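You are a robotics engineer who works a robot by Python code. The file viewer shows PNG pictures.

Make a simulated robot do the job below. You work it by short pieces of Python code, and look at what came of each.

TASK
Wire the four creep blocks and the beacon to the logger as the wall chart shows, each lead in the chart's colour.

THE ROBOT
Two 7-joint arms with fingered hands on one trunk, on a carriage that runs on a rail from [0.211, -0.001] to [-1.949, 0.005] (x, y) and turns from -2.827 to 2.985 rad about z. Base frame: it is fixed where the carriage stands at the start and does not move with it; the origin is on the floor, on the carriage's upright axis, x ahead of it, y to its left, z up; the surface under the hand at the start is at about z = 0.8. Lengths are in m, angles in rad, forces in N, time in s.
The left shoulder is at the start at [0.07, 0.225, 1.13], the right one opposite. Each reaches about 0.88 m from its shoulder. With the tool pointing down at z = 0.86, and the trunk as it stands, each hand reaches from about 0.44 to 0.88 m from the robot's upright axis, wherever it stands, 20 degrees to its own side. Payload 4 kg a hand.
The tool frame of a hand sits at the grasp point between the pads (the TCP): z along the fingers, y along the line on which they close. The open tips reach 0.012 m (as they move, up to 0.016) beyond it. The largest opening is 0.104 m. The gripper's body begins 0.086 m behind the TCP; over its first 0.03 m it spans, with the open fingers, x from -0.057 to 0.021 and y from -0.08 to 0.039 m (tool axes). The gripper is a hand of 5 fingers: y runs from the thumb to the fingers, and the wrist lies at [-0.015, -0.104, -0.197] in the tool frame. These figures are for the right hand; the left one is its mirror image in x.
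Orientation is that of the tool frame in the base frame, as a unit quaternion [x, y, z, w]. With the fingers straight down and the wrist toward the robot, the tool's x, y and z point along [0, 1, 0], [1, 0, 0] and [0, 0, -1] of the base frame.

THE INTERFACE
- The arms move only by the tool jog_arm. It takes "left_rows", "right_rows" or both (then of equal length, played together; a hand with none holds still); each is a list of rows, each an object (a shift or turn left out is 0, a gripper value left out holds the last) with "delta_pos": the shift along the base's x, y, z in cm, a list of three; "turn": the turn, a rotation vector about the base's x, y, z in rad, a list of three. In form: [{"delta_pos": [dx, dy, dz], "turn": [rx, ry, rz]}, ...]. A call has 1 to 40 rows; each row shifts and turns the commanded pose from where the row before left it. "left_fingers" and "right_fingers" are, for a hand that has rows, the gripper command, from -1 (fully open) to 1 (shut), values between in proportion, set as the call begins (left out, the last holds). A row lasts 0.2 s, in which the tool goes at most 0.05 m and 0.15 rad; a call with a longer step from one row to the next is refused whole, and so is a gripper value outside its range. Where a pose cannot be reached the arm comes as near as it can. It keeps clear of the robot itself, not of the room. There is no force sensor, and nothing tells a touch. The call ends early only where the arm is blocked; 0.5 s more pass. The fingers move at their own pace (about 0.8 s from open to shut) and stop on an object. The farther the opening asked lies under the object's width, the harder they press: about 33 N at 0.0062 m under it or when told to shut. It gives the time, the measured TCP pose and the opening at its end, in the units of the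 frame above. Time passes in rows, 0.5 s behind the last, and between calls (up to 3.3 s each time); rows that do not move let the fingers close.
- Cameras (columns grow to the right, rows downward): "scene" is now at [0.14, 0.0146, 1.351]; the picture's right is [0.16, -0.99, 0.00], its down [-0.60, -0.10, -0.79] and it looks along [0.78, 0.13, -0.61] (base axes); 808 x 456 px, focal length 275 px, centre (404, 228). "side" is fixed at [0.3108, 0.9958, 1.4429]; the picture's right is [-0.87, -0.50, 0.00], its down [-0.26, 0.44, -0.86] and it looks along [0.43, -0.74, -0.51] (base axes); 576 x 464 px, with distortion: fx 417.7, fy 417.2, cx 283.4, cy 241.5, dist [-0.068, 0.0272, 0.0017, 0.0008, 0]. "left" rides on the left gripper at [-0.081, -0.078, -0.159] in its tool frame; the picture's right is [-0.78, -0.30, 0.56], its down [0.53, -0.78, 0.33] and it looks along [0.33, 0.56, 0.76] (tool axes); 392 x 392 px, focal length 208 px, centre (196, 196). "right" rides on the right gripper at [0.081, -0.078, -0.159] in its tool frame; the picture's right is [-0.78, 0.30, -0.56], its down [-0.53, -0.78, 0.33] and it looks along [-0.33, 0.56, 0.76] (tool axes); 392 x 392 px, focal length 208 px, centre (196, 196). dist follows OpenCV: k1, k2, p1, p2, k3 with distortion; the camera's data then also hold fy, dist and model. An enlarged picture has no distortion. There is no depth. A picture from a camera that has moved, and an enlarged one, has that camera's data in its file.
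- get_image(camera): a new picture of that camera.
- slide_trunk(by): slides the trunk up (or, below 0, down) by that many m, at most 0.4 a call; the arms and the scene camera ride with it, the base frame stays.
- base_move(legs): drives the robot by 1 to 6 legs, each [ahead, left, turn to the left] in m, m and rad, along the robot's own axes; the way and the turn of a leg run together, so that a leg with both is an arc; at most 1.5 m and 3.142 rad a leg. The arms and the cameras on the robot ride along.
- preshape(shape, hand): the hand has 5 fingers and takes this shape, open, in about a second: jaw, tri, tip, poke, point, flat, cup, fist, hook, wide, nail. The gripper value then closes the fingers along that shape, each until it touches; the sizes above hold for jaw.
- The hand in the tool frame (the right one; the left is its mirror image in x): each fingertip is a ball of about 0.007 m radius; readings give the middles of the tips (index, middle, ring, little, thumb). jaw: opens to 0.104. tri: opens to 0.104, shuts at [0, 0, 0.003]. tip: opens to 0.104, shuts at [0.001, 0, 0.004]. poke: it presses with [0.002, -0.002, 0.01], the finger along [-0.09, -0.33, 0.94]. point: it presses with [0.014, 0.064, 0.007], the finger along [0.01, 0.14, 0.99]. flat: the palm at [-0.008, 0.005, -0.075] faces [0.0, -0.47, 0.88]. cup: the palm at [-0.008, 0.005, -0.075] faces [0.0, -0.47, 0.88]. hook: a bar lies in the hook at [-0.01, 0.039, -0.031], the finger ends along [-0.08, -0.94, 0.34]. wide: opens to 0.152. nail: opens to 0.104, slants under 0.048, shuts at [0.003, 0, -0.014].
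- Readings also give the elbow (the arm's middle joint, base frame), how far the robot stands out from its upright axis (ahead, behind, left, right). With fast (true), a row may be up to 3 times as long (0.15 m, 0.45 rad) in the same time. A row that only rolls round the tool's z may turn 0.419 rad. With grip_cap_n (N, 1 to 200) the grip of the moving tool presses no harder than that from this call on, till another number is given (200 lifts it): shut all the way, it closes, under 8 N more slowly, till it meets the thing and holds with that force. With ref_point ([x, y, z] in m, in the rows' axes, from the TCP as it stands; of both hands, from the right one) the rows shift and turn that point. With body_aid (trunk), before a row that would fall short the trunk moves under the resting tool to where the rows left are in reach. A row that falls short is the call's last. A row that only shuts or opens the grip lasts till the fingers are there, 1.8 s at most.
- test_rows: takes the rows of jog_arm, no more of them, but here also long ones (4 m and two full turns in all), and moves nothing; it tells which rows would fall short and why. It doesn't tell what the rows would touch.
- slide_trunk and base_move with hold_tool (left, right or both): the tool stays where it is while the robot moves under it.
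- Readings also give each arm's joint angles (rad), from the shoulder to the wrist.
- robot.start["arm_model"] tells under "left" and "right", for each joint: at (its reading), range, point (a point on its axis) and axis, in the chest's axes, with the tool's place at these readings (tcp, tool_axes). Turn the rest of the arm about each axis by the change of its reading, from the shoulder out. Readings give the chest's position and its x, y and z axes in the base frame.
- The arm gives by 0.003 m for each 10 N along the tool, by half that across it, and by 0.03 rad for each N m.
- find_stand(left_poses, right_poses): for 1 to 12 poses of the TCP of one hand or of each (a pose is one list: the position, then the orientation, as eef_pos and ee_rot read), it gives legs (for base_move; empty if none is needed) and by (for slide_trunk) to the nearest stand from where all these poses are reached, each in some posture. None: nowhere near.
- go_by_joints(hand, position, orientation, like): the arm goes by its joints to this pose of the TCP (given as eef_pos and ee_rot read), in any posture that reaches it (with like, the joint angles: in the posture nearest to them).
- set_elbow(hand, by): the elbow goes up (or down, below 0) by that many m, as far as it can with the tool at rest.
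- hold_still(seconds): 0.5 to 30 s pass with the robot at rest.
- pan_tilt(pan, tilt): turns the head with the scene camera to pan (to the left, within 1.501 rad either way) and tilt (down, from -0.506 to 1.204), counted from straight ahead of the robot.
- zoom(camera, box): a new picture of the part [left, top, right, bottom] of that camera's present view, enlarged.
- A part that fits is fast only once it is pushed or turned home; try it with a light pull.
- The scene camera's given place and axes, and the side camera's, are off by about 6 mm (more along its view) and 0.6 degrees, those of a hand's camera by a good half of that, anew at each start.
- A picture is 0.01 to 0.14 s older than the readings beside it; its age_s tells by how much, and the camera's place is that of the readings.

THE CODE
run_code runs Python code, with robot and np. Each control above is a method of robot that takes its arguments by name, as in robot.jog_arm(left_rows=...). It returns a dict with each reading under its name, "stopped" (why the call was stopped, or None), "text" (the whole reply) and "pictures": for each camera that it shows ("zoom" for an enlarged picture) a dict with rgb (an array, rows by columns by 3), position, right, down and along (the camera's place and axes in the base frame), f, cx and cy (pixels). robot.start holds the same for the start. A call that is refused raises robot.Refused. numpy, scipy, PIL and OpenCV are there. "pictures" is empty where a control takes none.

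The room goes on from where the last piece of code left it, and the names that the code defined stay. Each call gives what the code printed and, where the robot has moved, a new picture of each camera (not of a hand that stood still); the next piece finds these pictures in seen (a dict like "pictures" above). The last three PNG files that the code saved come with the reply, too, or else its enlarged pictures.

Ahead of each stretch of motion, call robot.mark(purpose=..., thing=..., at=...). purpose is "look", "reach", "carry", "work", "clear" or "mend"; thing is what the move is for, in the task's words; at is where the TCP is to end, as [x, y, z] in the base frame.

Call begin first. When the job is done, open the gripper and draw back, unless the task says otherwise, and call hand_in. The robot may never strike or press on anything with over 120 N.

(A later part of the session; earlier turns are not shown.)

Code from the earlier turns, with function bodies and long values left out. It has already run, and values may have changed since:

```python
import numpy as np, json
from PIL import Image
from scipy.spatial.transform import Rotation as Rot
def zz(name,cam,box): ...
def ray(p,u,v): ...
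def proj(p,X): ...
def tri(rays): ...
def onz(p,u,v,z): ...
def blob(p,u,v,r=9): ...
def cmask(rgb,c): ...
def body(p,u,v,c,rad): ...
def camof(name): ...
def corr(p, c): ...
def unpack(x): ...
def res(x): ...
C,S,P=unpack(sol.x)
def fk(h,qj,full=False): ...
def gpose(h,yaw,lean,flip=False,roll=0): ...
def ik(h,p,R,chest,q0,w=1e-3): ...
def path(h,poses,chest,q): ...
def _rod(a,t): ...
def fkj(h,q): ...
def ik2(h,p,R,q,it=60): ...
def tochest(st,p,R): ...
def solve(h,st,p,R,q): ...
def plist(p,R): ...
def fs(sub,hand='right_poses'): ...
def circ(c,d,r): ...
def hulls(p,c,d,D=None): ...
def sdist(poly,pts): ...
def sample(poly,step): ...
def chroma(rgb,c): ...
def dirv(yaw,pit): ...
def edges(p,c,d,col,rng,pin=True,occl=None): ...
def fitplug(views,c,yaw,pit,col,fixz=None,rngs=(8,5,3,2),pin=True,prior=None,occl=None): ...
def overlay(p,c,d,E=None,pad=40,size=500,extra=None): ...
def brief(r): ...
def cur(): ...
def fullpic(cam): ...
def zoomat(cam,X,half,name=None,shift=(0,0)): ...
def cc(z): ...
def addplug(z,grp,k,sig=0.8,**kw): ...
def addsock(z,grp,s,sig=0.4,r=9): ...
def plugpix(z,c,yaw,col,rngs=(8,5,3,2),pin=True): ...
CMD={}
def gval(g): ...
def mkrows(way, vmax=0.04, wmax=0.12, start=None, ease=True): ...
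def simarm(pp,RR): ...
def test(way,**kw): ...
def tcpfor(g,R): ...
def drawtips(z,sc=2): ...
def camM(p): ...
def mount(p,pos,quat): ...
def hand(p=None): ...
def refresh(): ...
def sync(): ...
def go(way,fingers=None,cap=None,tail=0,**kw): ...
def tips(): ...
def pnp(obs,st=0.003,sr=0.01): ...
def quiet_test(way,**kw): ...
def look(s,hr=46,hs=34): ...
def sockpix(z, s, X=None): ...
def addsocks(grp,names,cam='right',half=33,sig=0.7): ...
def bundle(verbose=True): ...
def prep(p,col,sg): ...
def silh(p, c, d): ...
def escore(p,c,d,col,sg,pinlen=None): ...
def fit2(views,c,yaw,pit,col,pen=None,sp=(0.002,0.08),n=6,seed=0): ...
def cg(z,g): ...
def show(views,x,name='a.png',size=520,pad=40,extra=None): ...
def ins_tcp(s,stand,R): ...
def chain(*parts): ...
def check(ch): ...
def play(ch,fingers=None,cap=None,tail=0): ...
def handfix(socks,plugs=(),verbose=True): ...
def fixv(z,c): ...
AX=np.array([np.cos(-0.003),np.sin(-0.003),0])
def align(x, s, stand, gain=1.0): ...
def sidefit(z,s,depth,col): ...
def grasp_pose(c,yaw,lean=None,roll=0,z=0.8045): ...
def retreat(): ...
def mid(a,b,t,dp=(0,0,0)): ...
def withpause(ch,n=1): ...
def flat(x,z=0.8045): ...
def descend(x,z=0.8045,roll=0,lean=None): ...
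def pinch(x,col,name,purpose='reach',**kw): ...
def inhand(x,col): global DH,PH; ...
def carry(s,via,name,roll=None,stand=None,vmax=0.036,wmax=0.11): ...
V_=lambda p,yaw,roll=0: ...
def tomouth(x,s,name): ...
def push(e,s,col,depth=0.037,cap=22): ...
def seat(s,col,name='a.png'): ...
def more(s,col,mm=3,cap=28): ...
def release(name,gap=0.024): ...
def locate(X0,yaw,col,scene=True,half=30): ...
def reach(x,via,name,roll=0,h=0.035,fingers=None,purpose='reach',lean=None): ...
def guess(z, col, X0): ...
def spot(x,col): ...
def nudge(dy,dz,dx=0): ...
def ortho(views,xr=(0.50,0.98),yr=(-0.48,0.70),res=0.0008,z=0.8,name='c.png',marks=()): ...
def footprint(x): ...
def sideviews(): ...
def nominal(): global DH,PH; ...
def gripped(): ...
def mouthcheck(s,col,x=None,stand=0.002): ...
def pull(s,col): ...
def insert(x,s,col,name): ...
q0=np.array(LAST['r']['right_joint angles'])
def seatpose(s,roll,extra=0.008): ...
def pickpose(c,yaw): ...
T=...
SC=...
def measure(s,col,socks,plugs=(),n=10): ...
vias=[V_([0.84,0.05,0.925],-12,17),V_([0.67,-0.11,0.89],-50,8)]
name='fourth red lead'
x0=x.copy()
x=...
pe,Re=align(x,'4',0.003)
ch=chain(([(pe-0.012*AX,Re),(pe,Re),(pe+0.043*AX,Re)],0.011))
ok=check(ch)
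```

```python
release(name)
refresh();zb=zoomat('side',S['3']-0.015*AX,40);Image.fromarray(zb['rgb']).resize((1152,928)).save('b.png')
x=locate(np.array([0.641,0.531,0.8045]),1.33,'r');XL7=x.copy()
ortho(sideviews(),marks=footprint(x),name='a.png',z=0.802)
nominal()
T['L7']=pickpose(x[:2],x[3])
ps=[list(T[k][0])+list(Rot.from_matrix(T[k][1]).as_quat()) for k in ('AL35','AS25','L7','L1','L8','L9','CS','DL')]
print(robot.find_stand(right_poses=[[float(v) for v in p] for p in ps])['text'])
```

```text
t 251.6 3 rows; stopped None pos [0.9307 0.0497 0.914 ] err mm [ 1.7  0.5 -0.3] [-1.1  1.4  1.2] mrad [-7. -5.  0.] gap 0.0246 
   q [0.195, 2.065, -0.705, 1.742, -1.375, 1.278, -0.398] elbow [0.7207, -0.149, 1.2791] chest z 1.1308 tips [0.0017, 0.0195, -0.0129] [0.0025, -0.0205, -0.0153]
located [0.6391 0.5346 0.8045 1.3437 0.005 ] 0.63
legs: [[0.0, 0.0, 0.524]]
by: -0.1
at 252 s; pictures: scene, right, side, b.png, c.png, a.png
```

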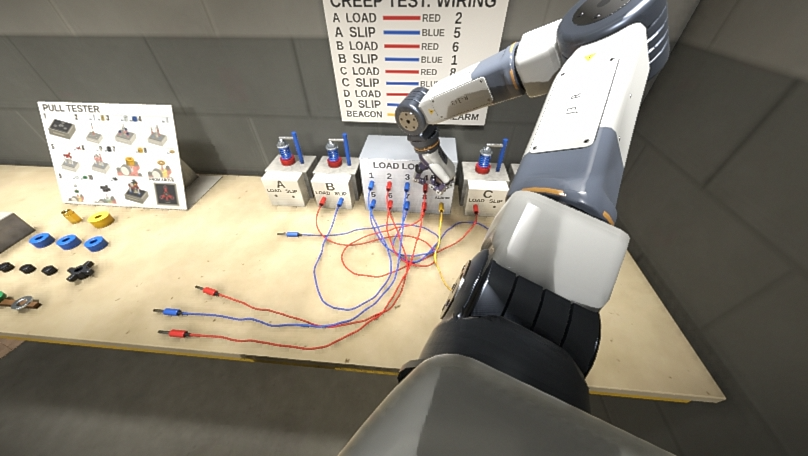

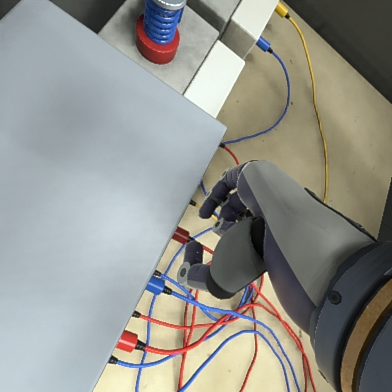

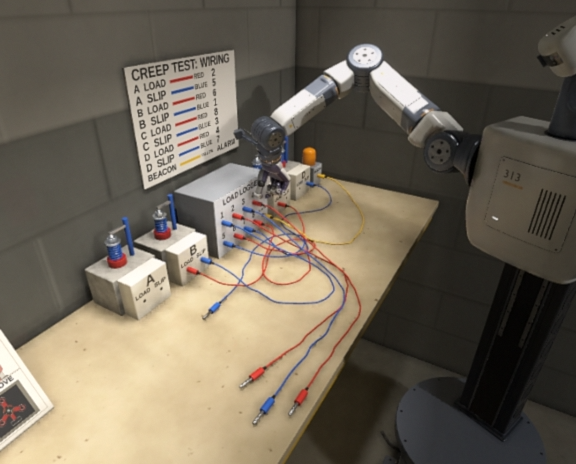

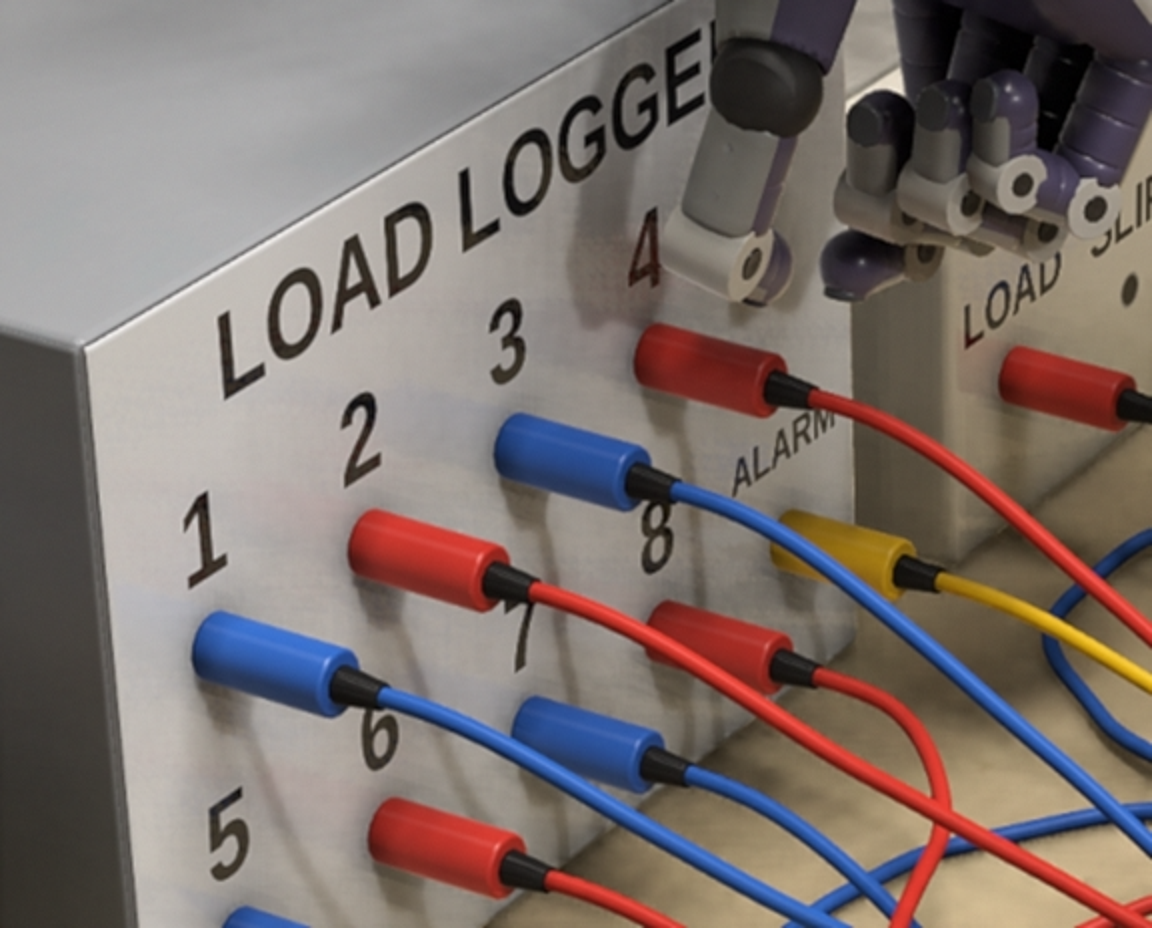

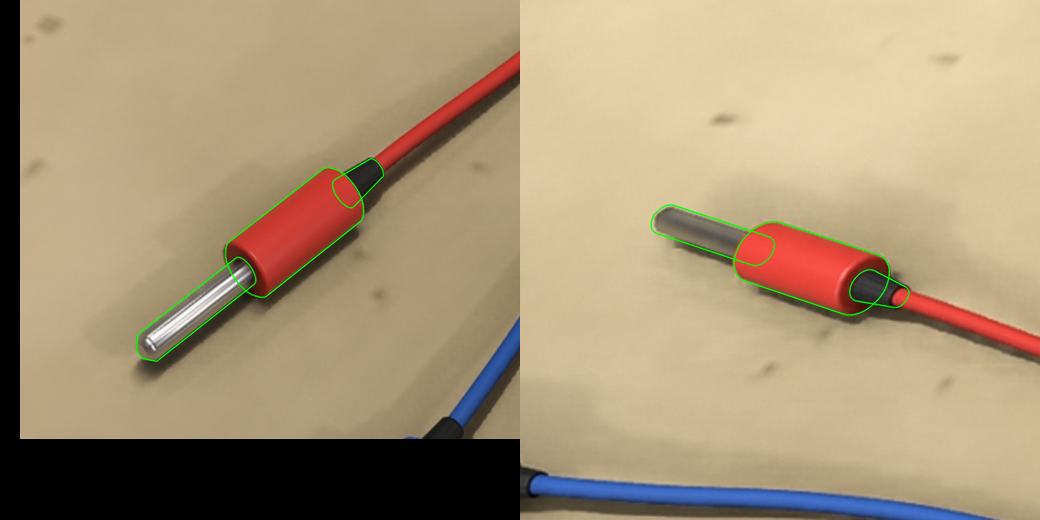

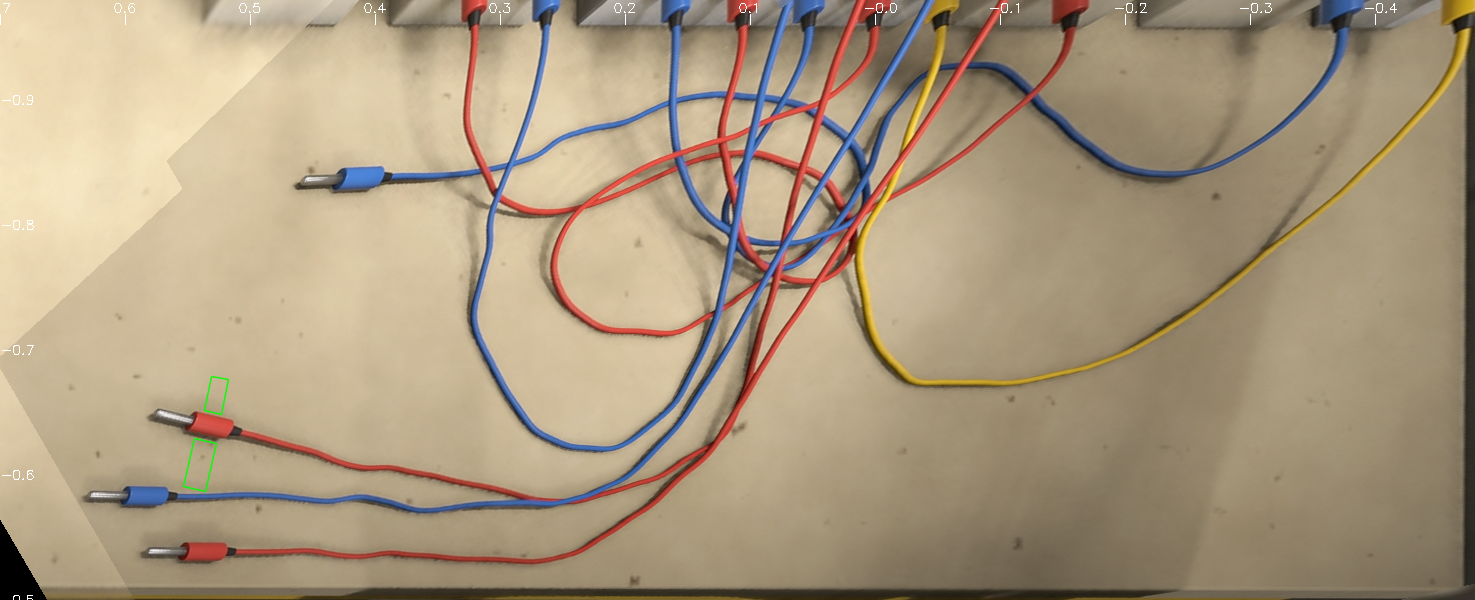

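```python
def P7(t): return [float(v) for v in list(t[0])+list(Rot.from_matrix(t[1]).as_quat())]
T['AL40']=seatpose('AL',40);T['AL45']=seatpose('AL',45)
for ks in (['AL35'],['AL40'],['AL45'],['AL30'],['AS25'],['AL35','DL'],['AL40','DL','CS','L9','L8'],['AL35','CS'],['AL35','L9','L8','L7','L1']):
    print(ks,robot.find_stand(right_poses=[P7(T[k]) for k in ks])['text'].replace('\n',' '))
for s_ in '1234':
    print(s_,end=' ');sidefit(zoomat('side',S[s_]-0.02*AX,30),s_,0.030,SC[s_])
```

```text
['AL35'] legs: [[0.0, 0.0, 0.524]] by: -0.1
['AL40'] legs: [[0.0, 0.0, 0.524]] by: -0.1
['AL45'] legs: [[0.0, 0.0, 0.524]] by: -0.1
['AL30'] legs: None by: None
['AS25'] legs: [[0.0, 0.0, 0.524]] by: -0.1
['AL35', 'DL'] legs: [[0.0, 0.0, 0.524]] by: -0.1
['AL40', 'DL', 'CS', 'L9', 'L8'] legs: [[0.0, 0.0, 0.524]] by: -0.1
['AL35', 'CS'] legs: [[0.0, 0.0, 0.524]] by: -0.1
['AL35', 'L9', 'L8', 'L7', 'L1'] legs: [[0.0, 0.0, 0.524]] by: -0.1
1 depth mm 30.3 dz 0.1 yaw,pitch [-0.012 -0.001] 0.38
2 depth mm 30.5 dz -0.1 yaw,pitch [-0.015  0.002] 0.44
3 depth mm 30.8 dz -0.0 yaw,pitch [-0.017 -0.   ] 0.39
4 depth mm 30.4 dz -0.1 yaw,pitch [-0.01   0.006] 0.42
at 252 s; pictures: scene, side, 1237_zoom.png, 1238_zoom.png, 1239_zoom.png
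```

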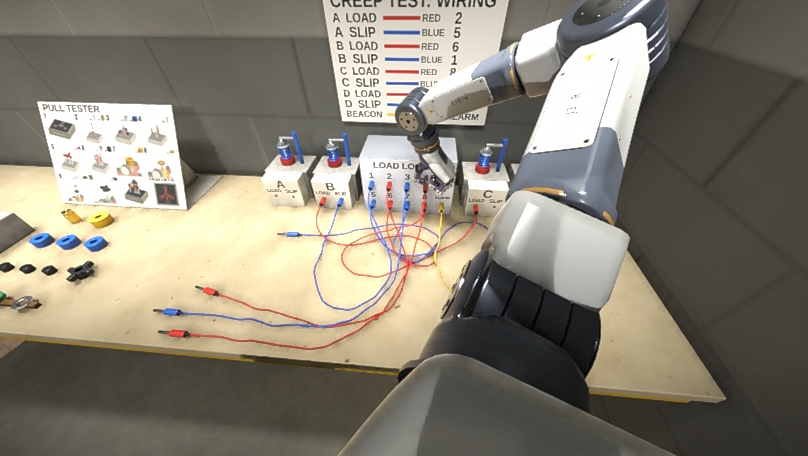

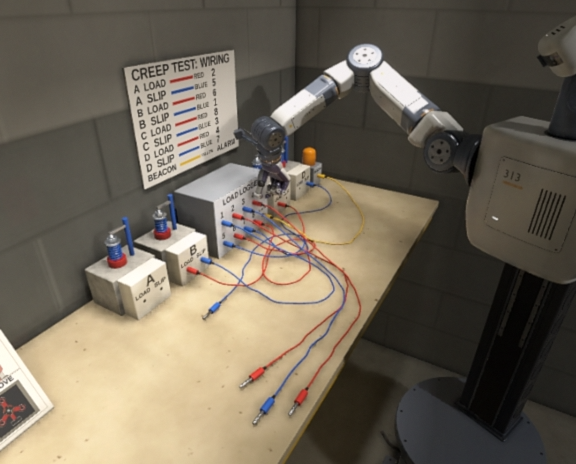

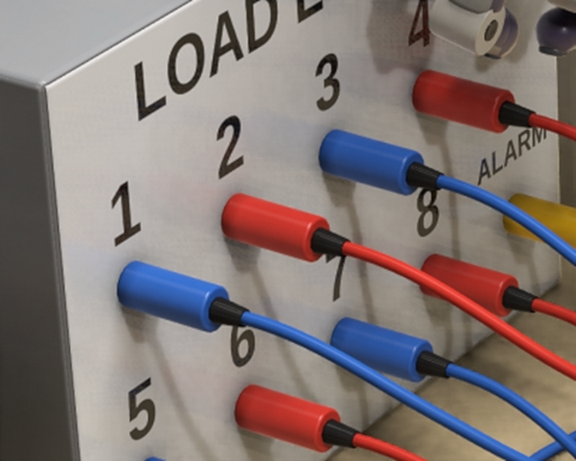

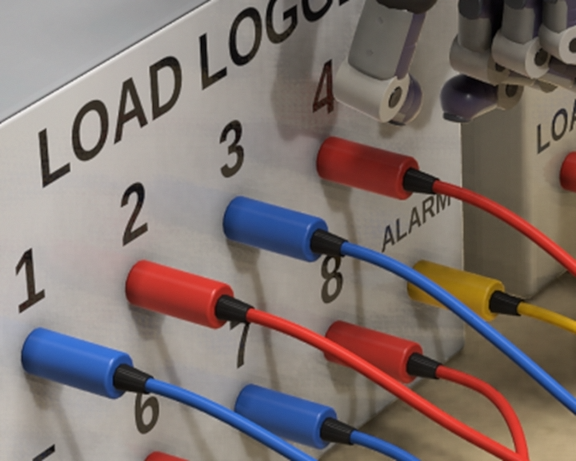

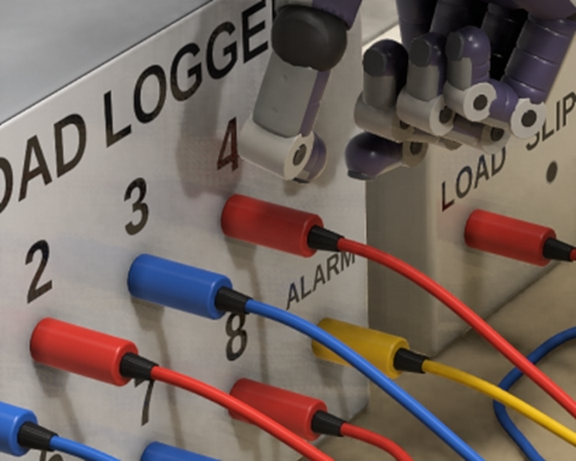

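```python
for s_,ro in (('BL',20),('BL',12),('BS',20),('AS',40)):
    t_=seatpose(s_,ro);q,e,m,ps_=solve('right',(0.209,1.187,1.13),*t_,q0)
    print(s_,ro,'j4 %.2f e %.4f'%(q[3],e),robot.find_stand(right_poses=[P7(t_)])['text'].replace('\n',' '))
# the A poses as the arm would see them from a turned stand, tested from the present one
def turned(p,R,a,dz=0):
    o=np.array([0.2117,-0.002,0]);Q=Rot.from_rotvec([0,0,-a]).as_matrix();return Q@(p-o)+o-[0,0,dz],Q@R
def trial(way,a,dz=0):
    w=[turned(p,R,a,dz) for p,R in way];rows=[];p0,R0=CMD['p'],CMD['R']
    for p,R in w:
        rows.append({'delta_pos':[float(v) for v in (p-p0)*100],'turn':[float(v) for v in Rot.from_matrix(R@R0.T).as_rotvec()]});p0,R0=p,R
    t=robot.test_rows(right_rows=rows)['text'];return 'ok' if 'every row is in reach' in t else t.split('\n')[0][:230]
for a in (0.39,0.45,0.524):
  for dz in (0,-0.06):
    for k in ('AL30','AL35','AL40'):
        p,R=T[k]
        print(a,dz,k,trial([V_([0.667,0.421,0.925],54,12),T['L7'],(p-0.075*AX,R),(p,R)],a,dz))
```

```text
BL 20 j4 0.77 e 0.0000 legs: [[0.0, 0.0, 0.524]] by: -0.1
BL 12 j4 0.54 e 0.0000 legs: [[0.0, 0.0, 0.524]] by: -0.1
BS 20 j4 1.04 e 0.0000 legs: [[0.0, 0.0, 0.524]] by: -0.1
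AS 40 j4 0.59 e 0.0000 legs: [[0.0, 0.0, 0.524]] by: -0.1
0.39 0 AL30 ok
0.39 0 AL35 ok
0.39 0 AL40 ok
0.39 -0.06 AL30 ok
0.39 -0.06 AL35 ok
0.39 -0.06 AL40 ok
0.45 0 AL30 ok
0.45 0 AL35 ok
0.45 0 AL40 ok
0.45 -0.06 AL30 ok
0.45 -0.06 AL35 ok
0.45 -0.06 AL40 ok
0.524 0 AL30 ok
0.524 0 AL35 ok
0.524 0 AL40 ok
0.524 -0.06 AL30 ok
0.524 -0.06 AL35 ok
0.524 -0.06 AL40 ok
at 252 s; pictures: scene, side
```

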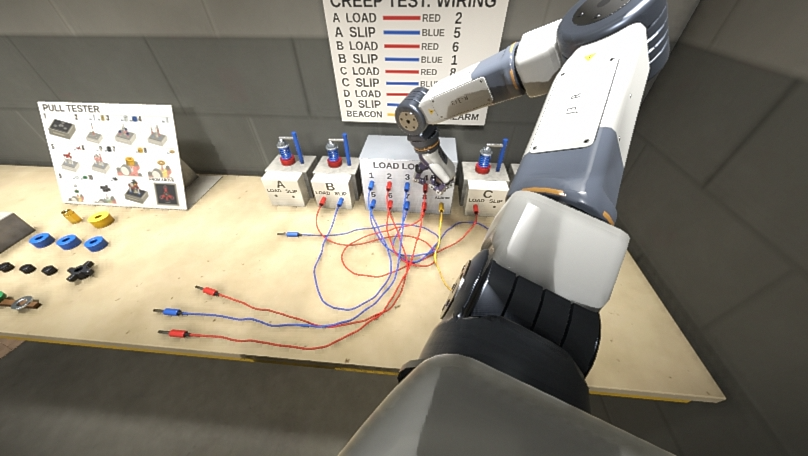

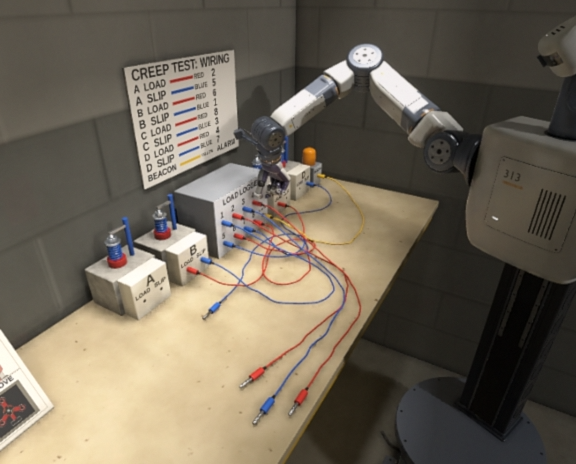

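```python
for a in (0.36,0.42,0.47):
    for k,Lk in (('DL','L9'),('CS','L8')):
        p,R=T[k]
        print(a,k,trial([V_([0.667,0.421,0.925],54,12),T[Lk],V_([0.62,0.35,0.89],55,10),V_([0.70,-0.05,0.90],5,12),(p-0.075*AX,R),(p,R)],a))
ch=chain(([V_([0.86,0.075,0.935],5,19),V_([0.79,0.19,0.925],28,15)],0.042,dict(wmax=0.135)));check(ch)
```

```text
0.36 DL right hand would fall short: row 4, 5, 6 (row 4: joint 4, 6 at its end (1 is at the shoulder); short by 0.313 m and 0.663 rad; another posture of the arm reaches the last pose; with body_aid the robot looks for a place from which 
0.36 CS right hand would fall short: row 4, 5, 6 (row 4: joint 4, 6 at its end (1 is at the shoulder); short by 0.311 m and 0.663 rad; another posture of the arm reaches the last pose; with body_aid the robot looks for a place from which 
0.42 DL right hand would fall short: row 4, 5, 6 (row 4: joint 4 at its end (1 is at the shoulder); short by 0.327 m and 0.698 rad; another posture of the arm reaches the last pose; with body_aid the robot looks for a place from which the
0.42 CS right hand would fall short: row 4, 5, 6 (row 4: joint 4 at its end (1 is at the shoulder); short by 0.33 m and 0.698 rad; another posture of the arm reaches the last pose; with body_aid the robot looks for a place from which the 
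0.47 DL right hand would fall short: row 4, 5, 6 (row 4: joint 4 at its end (1 is at the shoulder); short by 0.34 m and 0.733 rad; another posture of the arm reaches the last pose; with body_aid the robot looks for a place from which the 
0.47 CS right hand would fall short: row 4, 5, 6 (row 4: joint 4 at its end (1 is at the shoulder); short by 0.341 m and 0.733 rad; another posture of the arm reaches the last pose; with body_aid the robot looks for a place from which the
6 rows ok | model err 0.0000 margin 0.39 elbow max x 0.74 min y -0.15 min z 1.28 wrist max x 0.89 min z 1.13
at 252 s; pictures: scene, side
```

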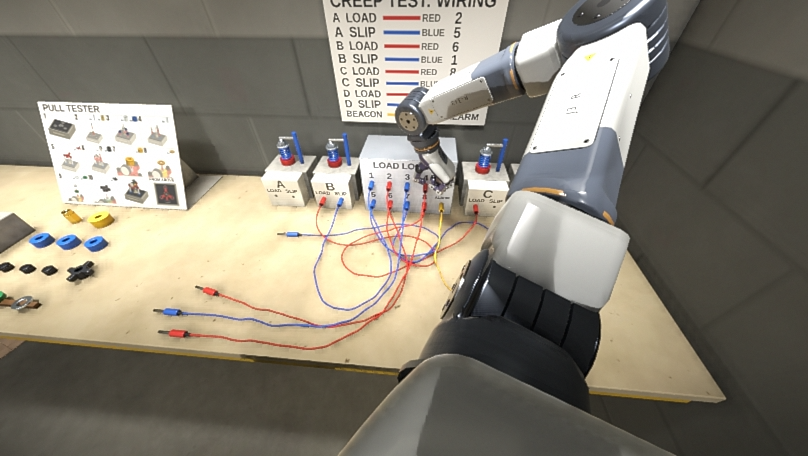

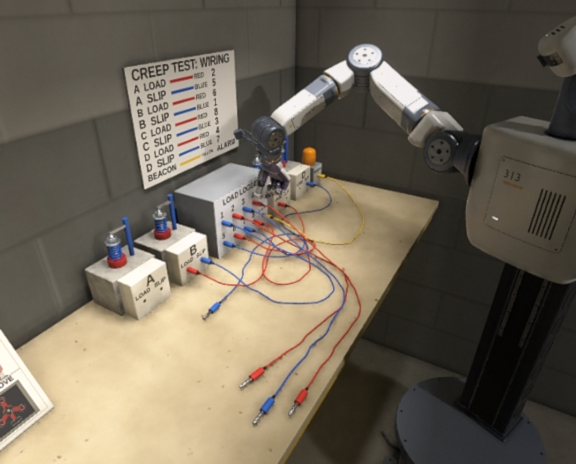

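```python
for a in (0.38,0.43):
    for k,Lk in (('DL','L9'),('CS','L8')):
        p,R=T[k]
        for w in ([V_([0.68,0.42,0.89],50,10),V_([0.79,0.15,0.925],10,18),V_([0.82,-0.08,0.895],0,14)],[V_([0.68,0.42,0.89],40,10),V_([0.76,0.15,0.91],0,20),V_([0.80,-0.08,0.885],-5,14)]):
            print(a,k,trial([V_([0.667,0.421,0.925],54,12),T[Lk]]+w+[(p-0.075*AX,R),(p,R)],a))
```

```text
0.38 DL right hand would fall short: row 5, 6, 7 (row 5: joint 2 at its end (1 is at the shoulder); short by 0.129 m and 0.105 rad; another posture of the arm reaches the last pose; with body_aid the robot looks for a place from which the
0.38 DL right hand would fall short: row 5, 6 (row 5: joint 2 at its end (1 is at the shoulder); short by 0.128 m and 0.07 rad; another posture of the arm reaches the last pose; with body_aid the robot looks for a place from which the row
0.38 CS right hand would fall short: row 5, 6 (row 5: joint 2 at its end (1 is at the shoulder); short by 0.129 m and 0.105 rad; another posture of the arm reaches the last pose; with body_aid the robot looks for a place from which the ro
0.38 CS right hand would fall short: row 5, 6 (row 5: joint 2 at its end (1 is at the shoulder); short by 0.128 m and 0.07 rad; another posture of the arm reaches the last pose; with body_aid the robot looks for a place from which the row
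0.43 DL right hand would fall short: row 5, 6, 7 (row 5: joint 2 at its end (1 is at the shoulder); short by 0.16 m and 0.122 rad; another posture of the arm reaches the last pose; with body_aid the robot looks for a place from which the 
0.43 DL right hand would fall short: row 5, 6, 7 (row 5: joint 2 at its end (1 is at the shoulder); short by 0.163 m and 0.105 rad; another posture of the arm reaches the last pose; with body_aid the robot looks for a place from which the
0.43 CS right hand would fall short: row 5, 6, 7 (row 5: joint 2 at its end (1 is at the shoulder); short by 0.16 m and 0.122 rad; another posture of the arm reaches the last pose; with body_aid the robot looks for a place from which the 
0.43 CS right hand would fall short: row 5, 6 (row 5: joint 2 at its end (1 is at the shoulder); short by 0.163 m and 0.105 rad; another posture of the arm reaches the last pose; with body_aid the robot looks for a place from which the ro
at 252 s; pictures: scene, side
```

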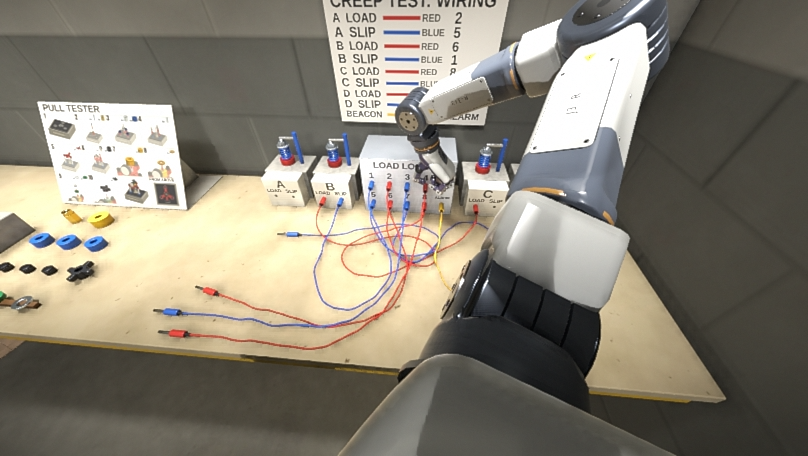

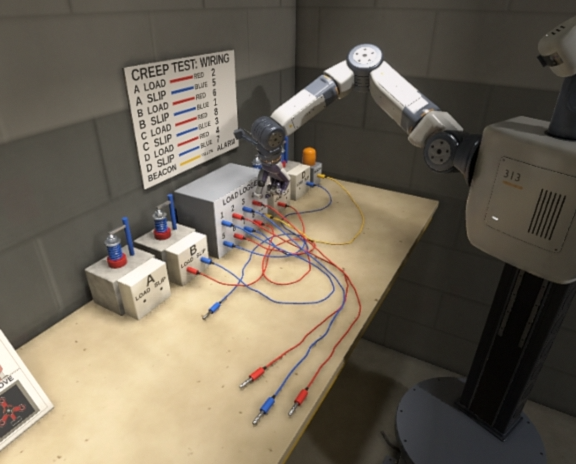

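```python
x=locate(np.array([0.538,0.536,0.8045]),1.57,'r')
ortho(sideviews(),marks=footprint(x),name='a.png',z=0.802)
pg,Rg=grasp_pose(x[:3],x[3]);print(pg,CMD['p'])
vias=[V_([0.84,0.09,0.935],8,19),V_([0.68,0.33,0.905],48,10)]
ok=check(chain((vias+[(pg+[0,0,0.035],Rg)],0.042,dict(wmax=0.135)),([(pg,Rg)],0.012)))
p,R=T['DL']
for w in ([V_([0.60,0.41,0.872],62,8),V_([0.72,0.15,0.905],18,18),V_([0.80,-0.12,0.885],0,12)],[V_([0.61,0.41,0.872],55,10),V_([0.75,0.14,0.91],8,20),V_([0.82,-0.12,0.885],0,12)]):
    print(trial(vias+[(pg,Rg)]+w+[(p-0.075*AX,R),(p,R)],0))
Image.fromarray(zoomat('side',np.array([0.88,-0.22,0.82]),45)['rgb']).resize((1152,928)).save('b.png')
```

```text
located [ 0.5384  0.5398  0.8044  1.5591 -0.0028] 0.68
[0.53907071 0.53787064 0.78969934] [0.92900832 0.04919695 0.9142673 ]
19 rows ok | model err 0.2622 margin 0.00 elbow max x 0.74 min y -0.15 min z 1.24 wrist max x 0.89 min z 1.09
ok
ok
at 252 s; pictures: scene, side, c.png, a.png, b.png
```

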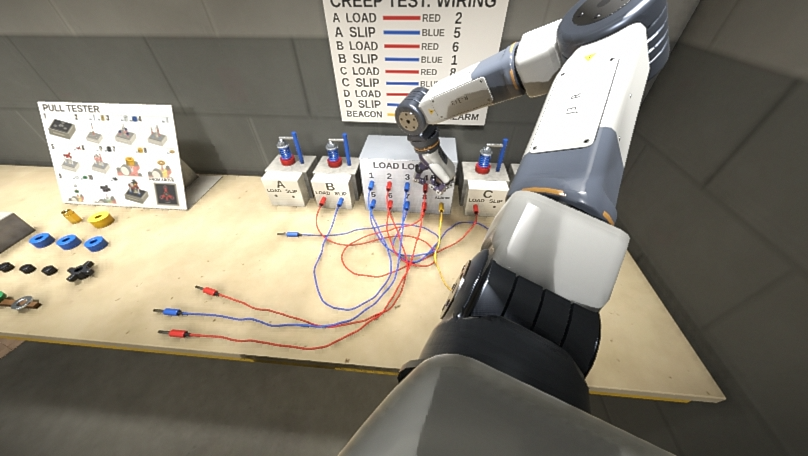

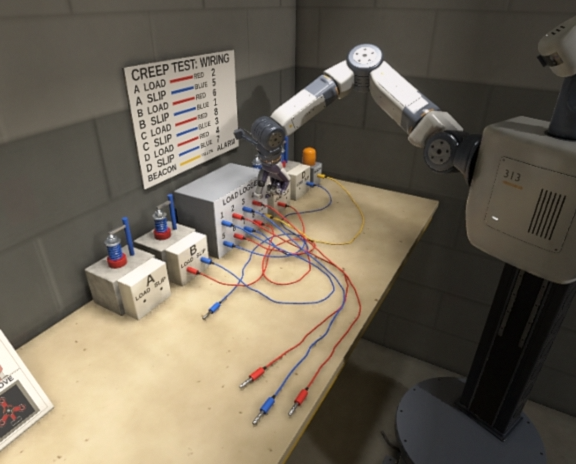

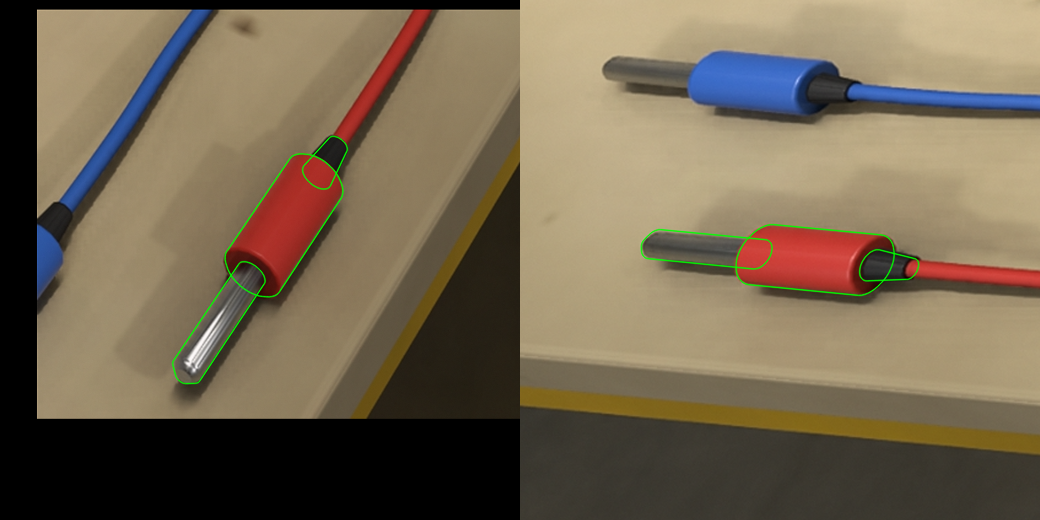

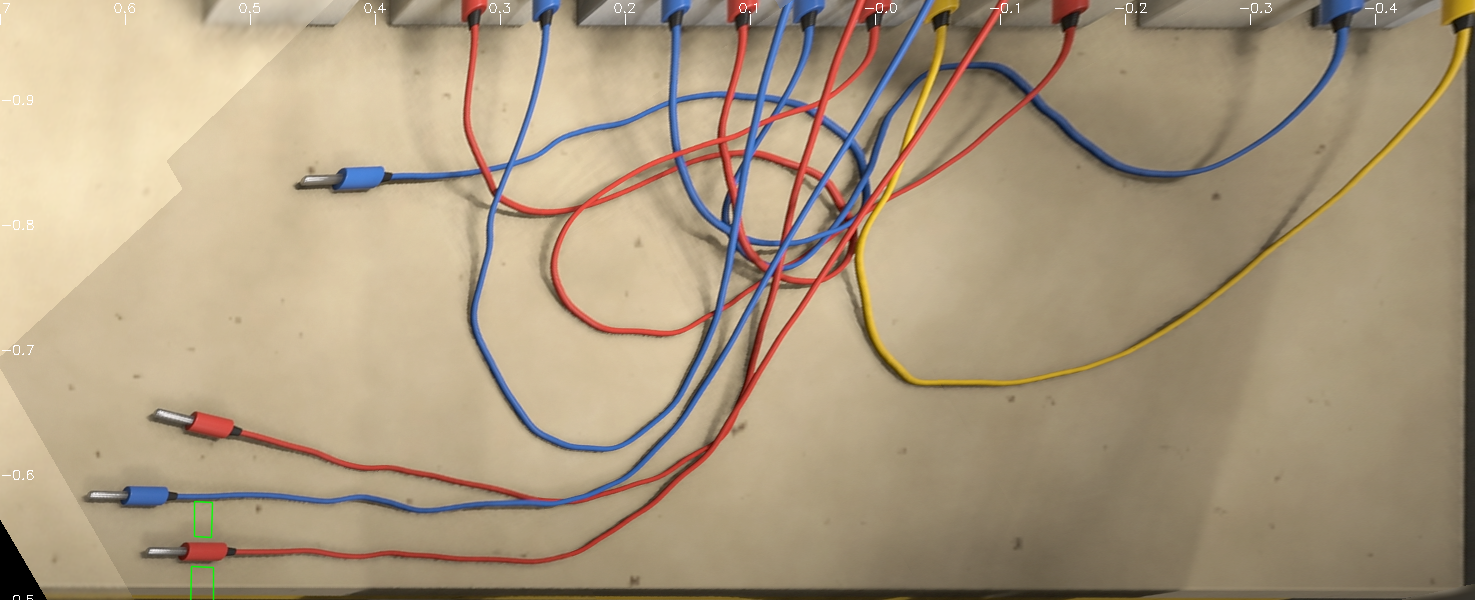

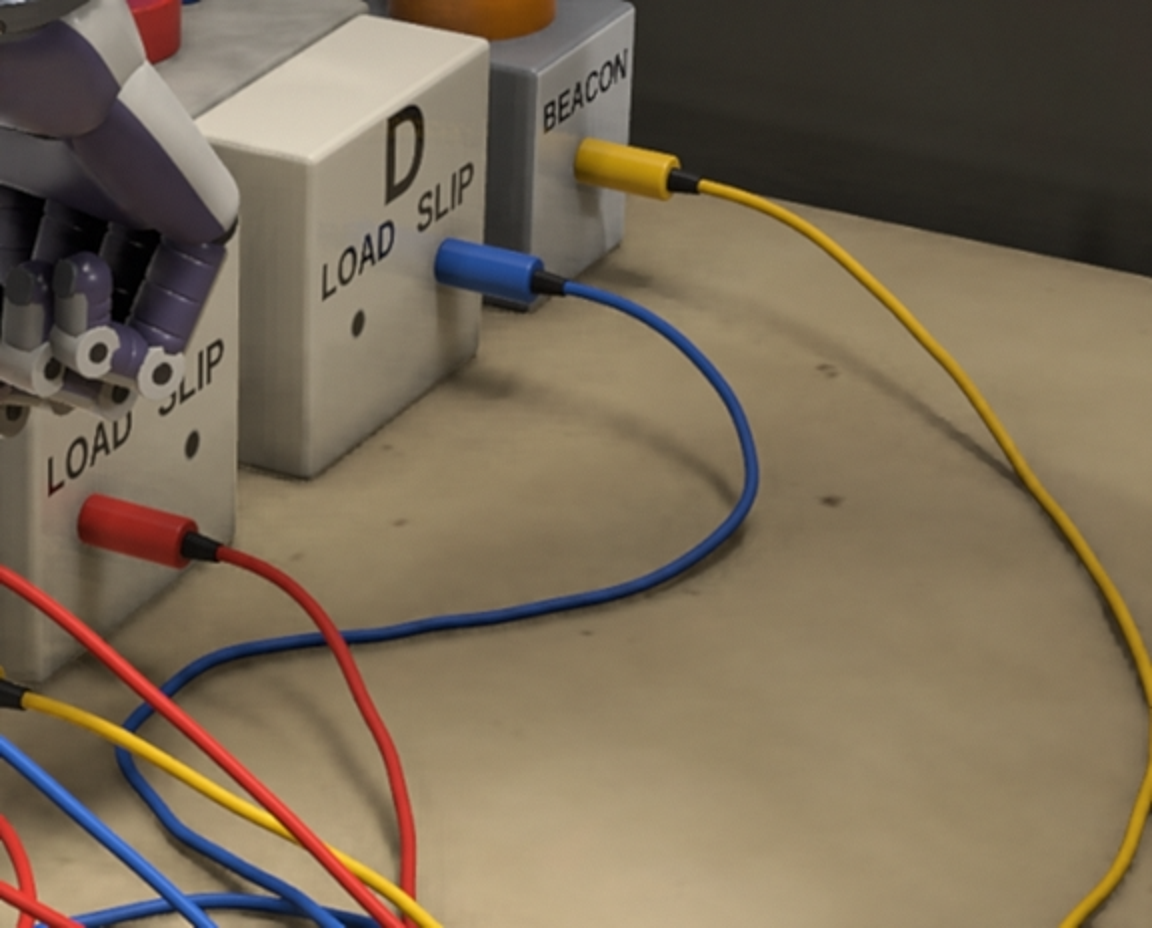

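```python
name='fourth red lead';x0=x.copy()
reach(x,vias,name,fingers=gval(0.022))
x=spot(x,'r');print(x0.round(4))
```

```text
16 rows ok | model err 0.2356 margin 0.00 elbow max x 0.74 min y -0.15 min z 1.24 wrist max x 0.89 min z 1.09
t 256.7 16 rows; stopped None pos [0.5391 0.5373 0.8233] err mm [-0.  -0.6 -1.4] [ 0.7 -0.2  1.6] mrad [ 2. -8.  1.] gap 0.0217 
   q [1.599, 0.25, -1.957, 1.44, -2.044, 1.6, -0.62] elbow [0.6312, 0.262, 1.1314] chest z 1.1291 tips [0.0037, 0.0179, -0.0132] [0.003, -0.0196, -0.0146]
spot [ 5.3940e-01  5.3850e-01  8.0450e-01  1.5578e+00 -2.0000e-04] 0.46
[ 0.5384  0.5398  0.8044  1.5591 -0.0028]
at 257 s; pictures: scene, right, side, a.png
```

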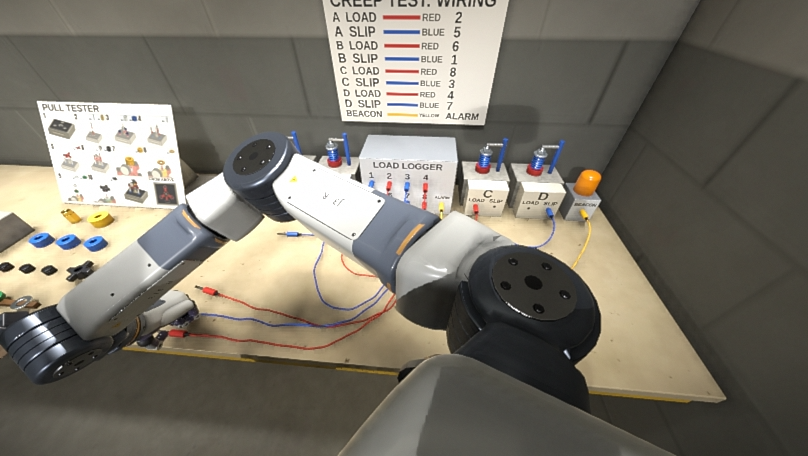

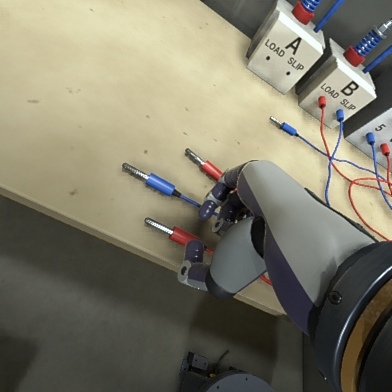

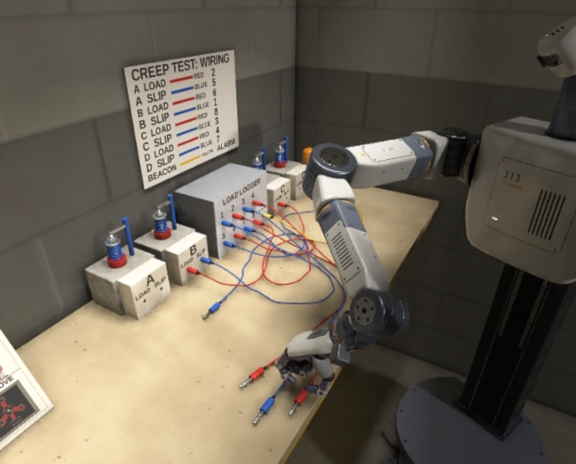

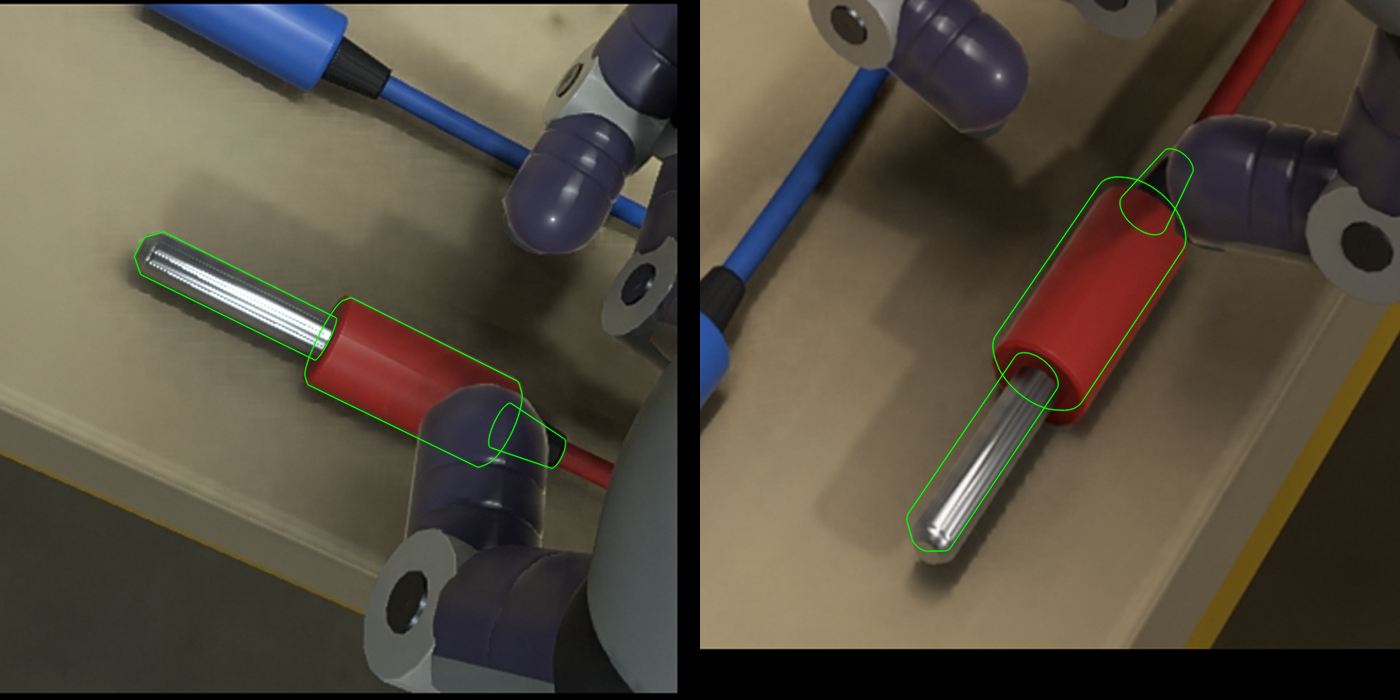

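```python
y=pinch(x,'r',name)
if gripped():
    nominal()
    carry('DL',[V_([0.61,0.41,0.872],58,9),V_([0.73,0.14,0.908],14,19),V_([0.81,-0.12,0.885],0,12)],name,roll=np.radians(7))
    x=measure('DL','r',['DL','CS'],['pDS','pBE','pCL'])
```

```text
t 257.6 3 rows; stopped None pos [0.541  0.5384 0.7921] err mm [0.5 1.7 2.4] [0.6 1.9 3.7] mrad [  5. -10.   1.] gap 0.0218 
   q [1.545, 0.236, -1.983, 1.4, -2.082, 1.557, -0.602] elbow [0.6278, 0.2652, 1.1142] chest z 1.1292 tips [0.0037, 0.0179, -0.0132] [0.003, -0.0196, -0.0146]
t 258.3 1 rows; stopped None pos [0.5409 0.5381 0.7924] err mm [0.3 1.5 2.7] [0.4 1.8 3.9] mrad [ 5. -9.  1.] gap 0.0106 
   q [1.545, 0.236, -1.983, 1.401, -2.08, 1.557, -0.602] elbow [0.6278, 0.2652, 1.1142] chest z 1.1291 tips [0.0038, 0.0108, -0.0133] [0.0028, -0.015, -0.0141]
plug [ 5.4110e-01  5.3920e-01  8.0490e-01  1.5686e+00 -5.0000e-04] 0.44 in hand [ 0.0033  0.0003 -0.0122] [ 0.984 -0.01   0.179] tips z [0.8063 0.8066]
grip ok
29 rows ok | model err 0.0000 margin 0.08 elbow max x 0.78 min y -0.30 min z 1.11 wrist max x 0.83 min z 0.98
t 264.7 29 rows; stopped None pos [ 0.8808 -0.2373  0.8266] err mm [0.1 3.4 1. ] [-0.8  3.5 -0.3] mrad [-11.  -6.   5.] gap 0.0082 
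   q [1.307, 2.335, -1.864, 1.874, -2.054, 1.333, -0.625] elbow [0.5976, -0.3209, 1.184] chest z 1.1319 tips [0.0038, 0.0108, -0.0133] [0.0033, -0.0144, -0.0149]
DL [10.   0.7] 1.04; CS [8.1 8.4] 1.06; pDS [-0.6 -9.2]; pBE [11.7 -1.1]; pCL [0. 0.]; 
 fix [-2.1 -2.8 -1.9 -0.9 -0.7  0.9] res [-2.3  0.2 -1.4 -3.9  4.5  4.5 -1.4 -0.6  3.2  3.8]
plug [ 0.8836 -0.2391  0.8378  0.0267  0.0425] 0.38 in hand [ 0.0039  0.0003 -0.0119] [ 0.99  -0.024  0.14 ] tip-socket mm [-31.9   4.4   2. ]
at 265 s; pictures: scene, right, side, b.png, a.png
```

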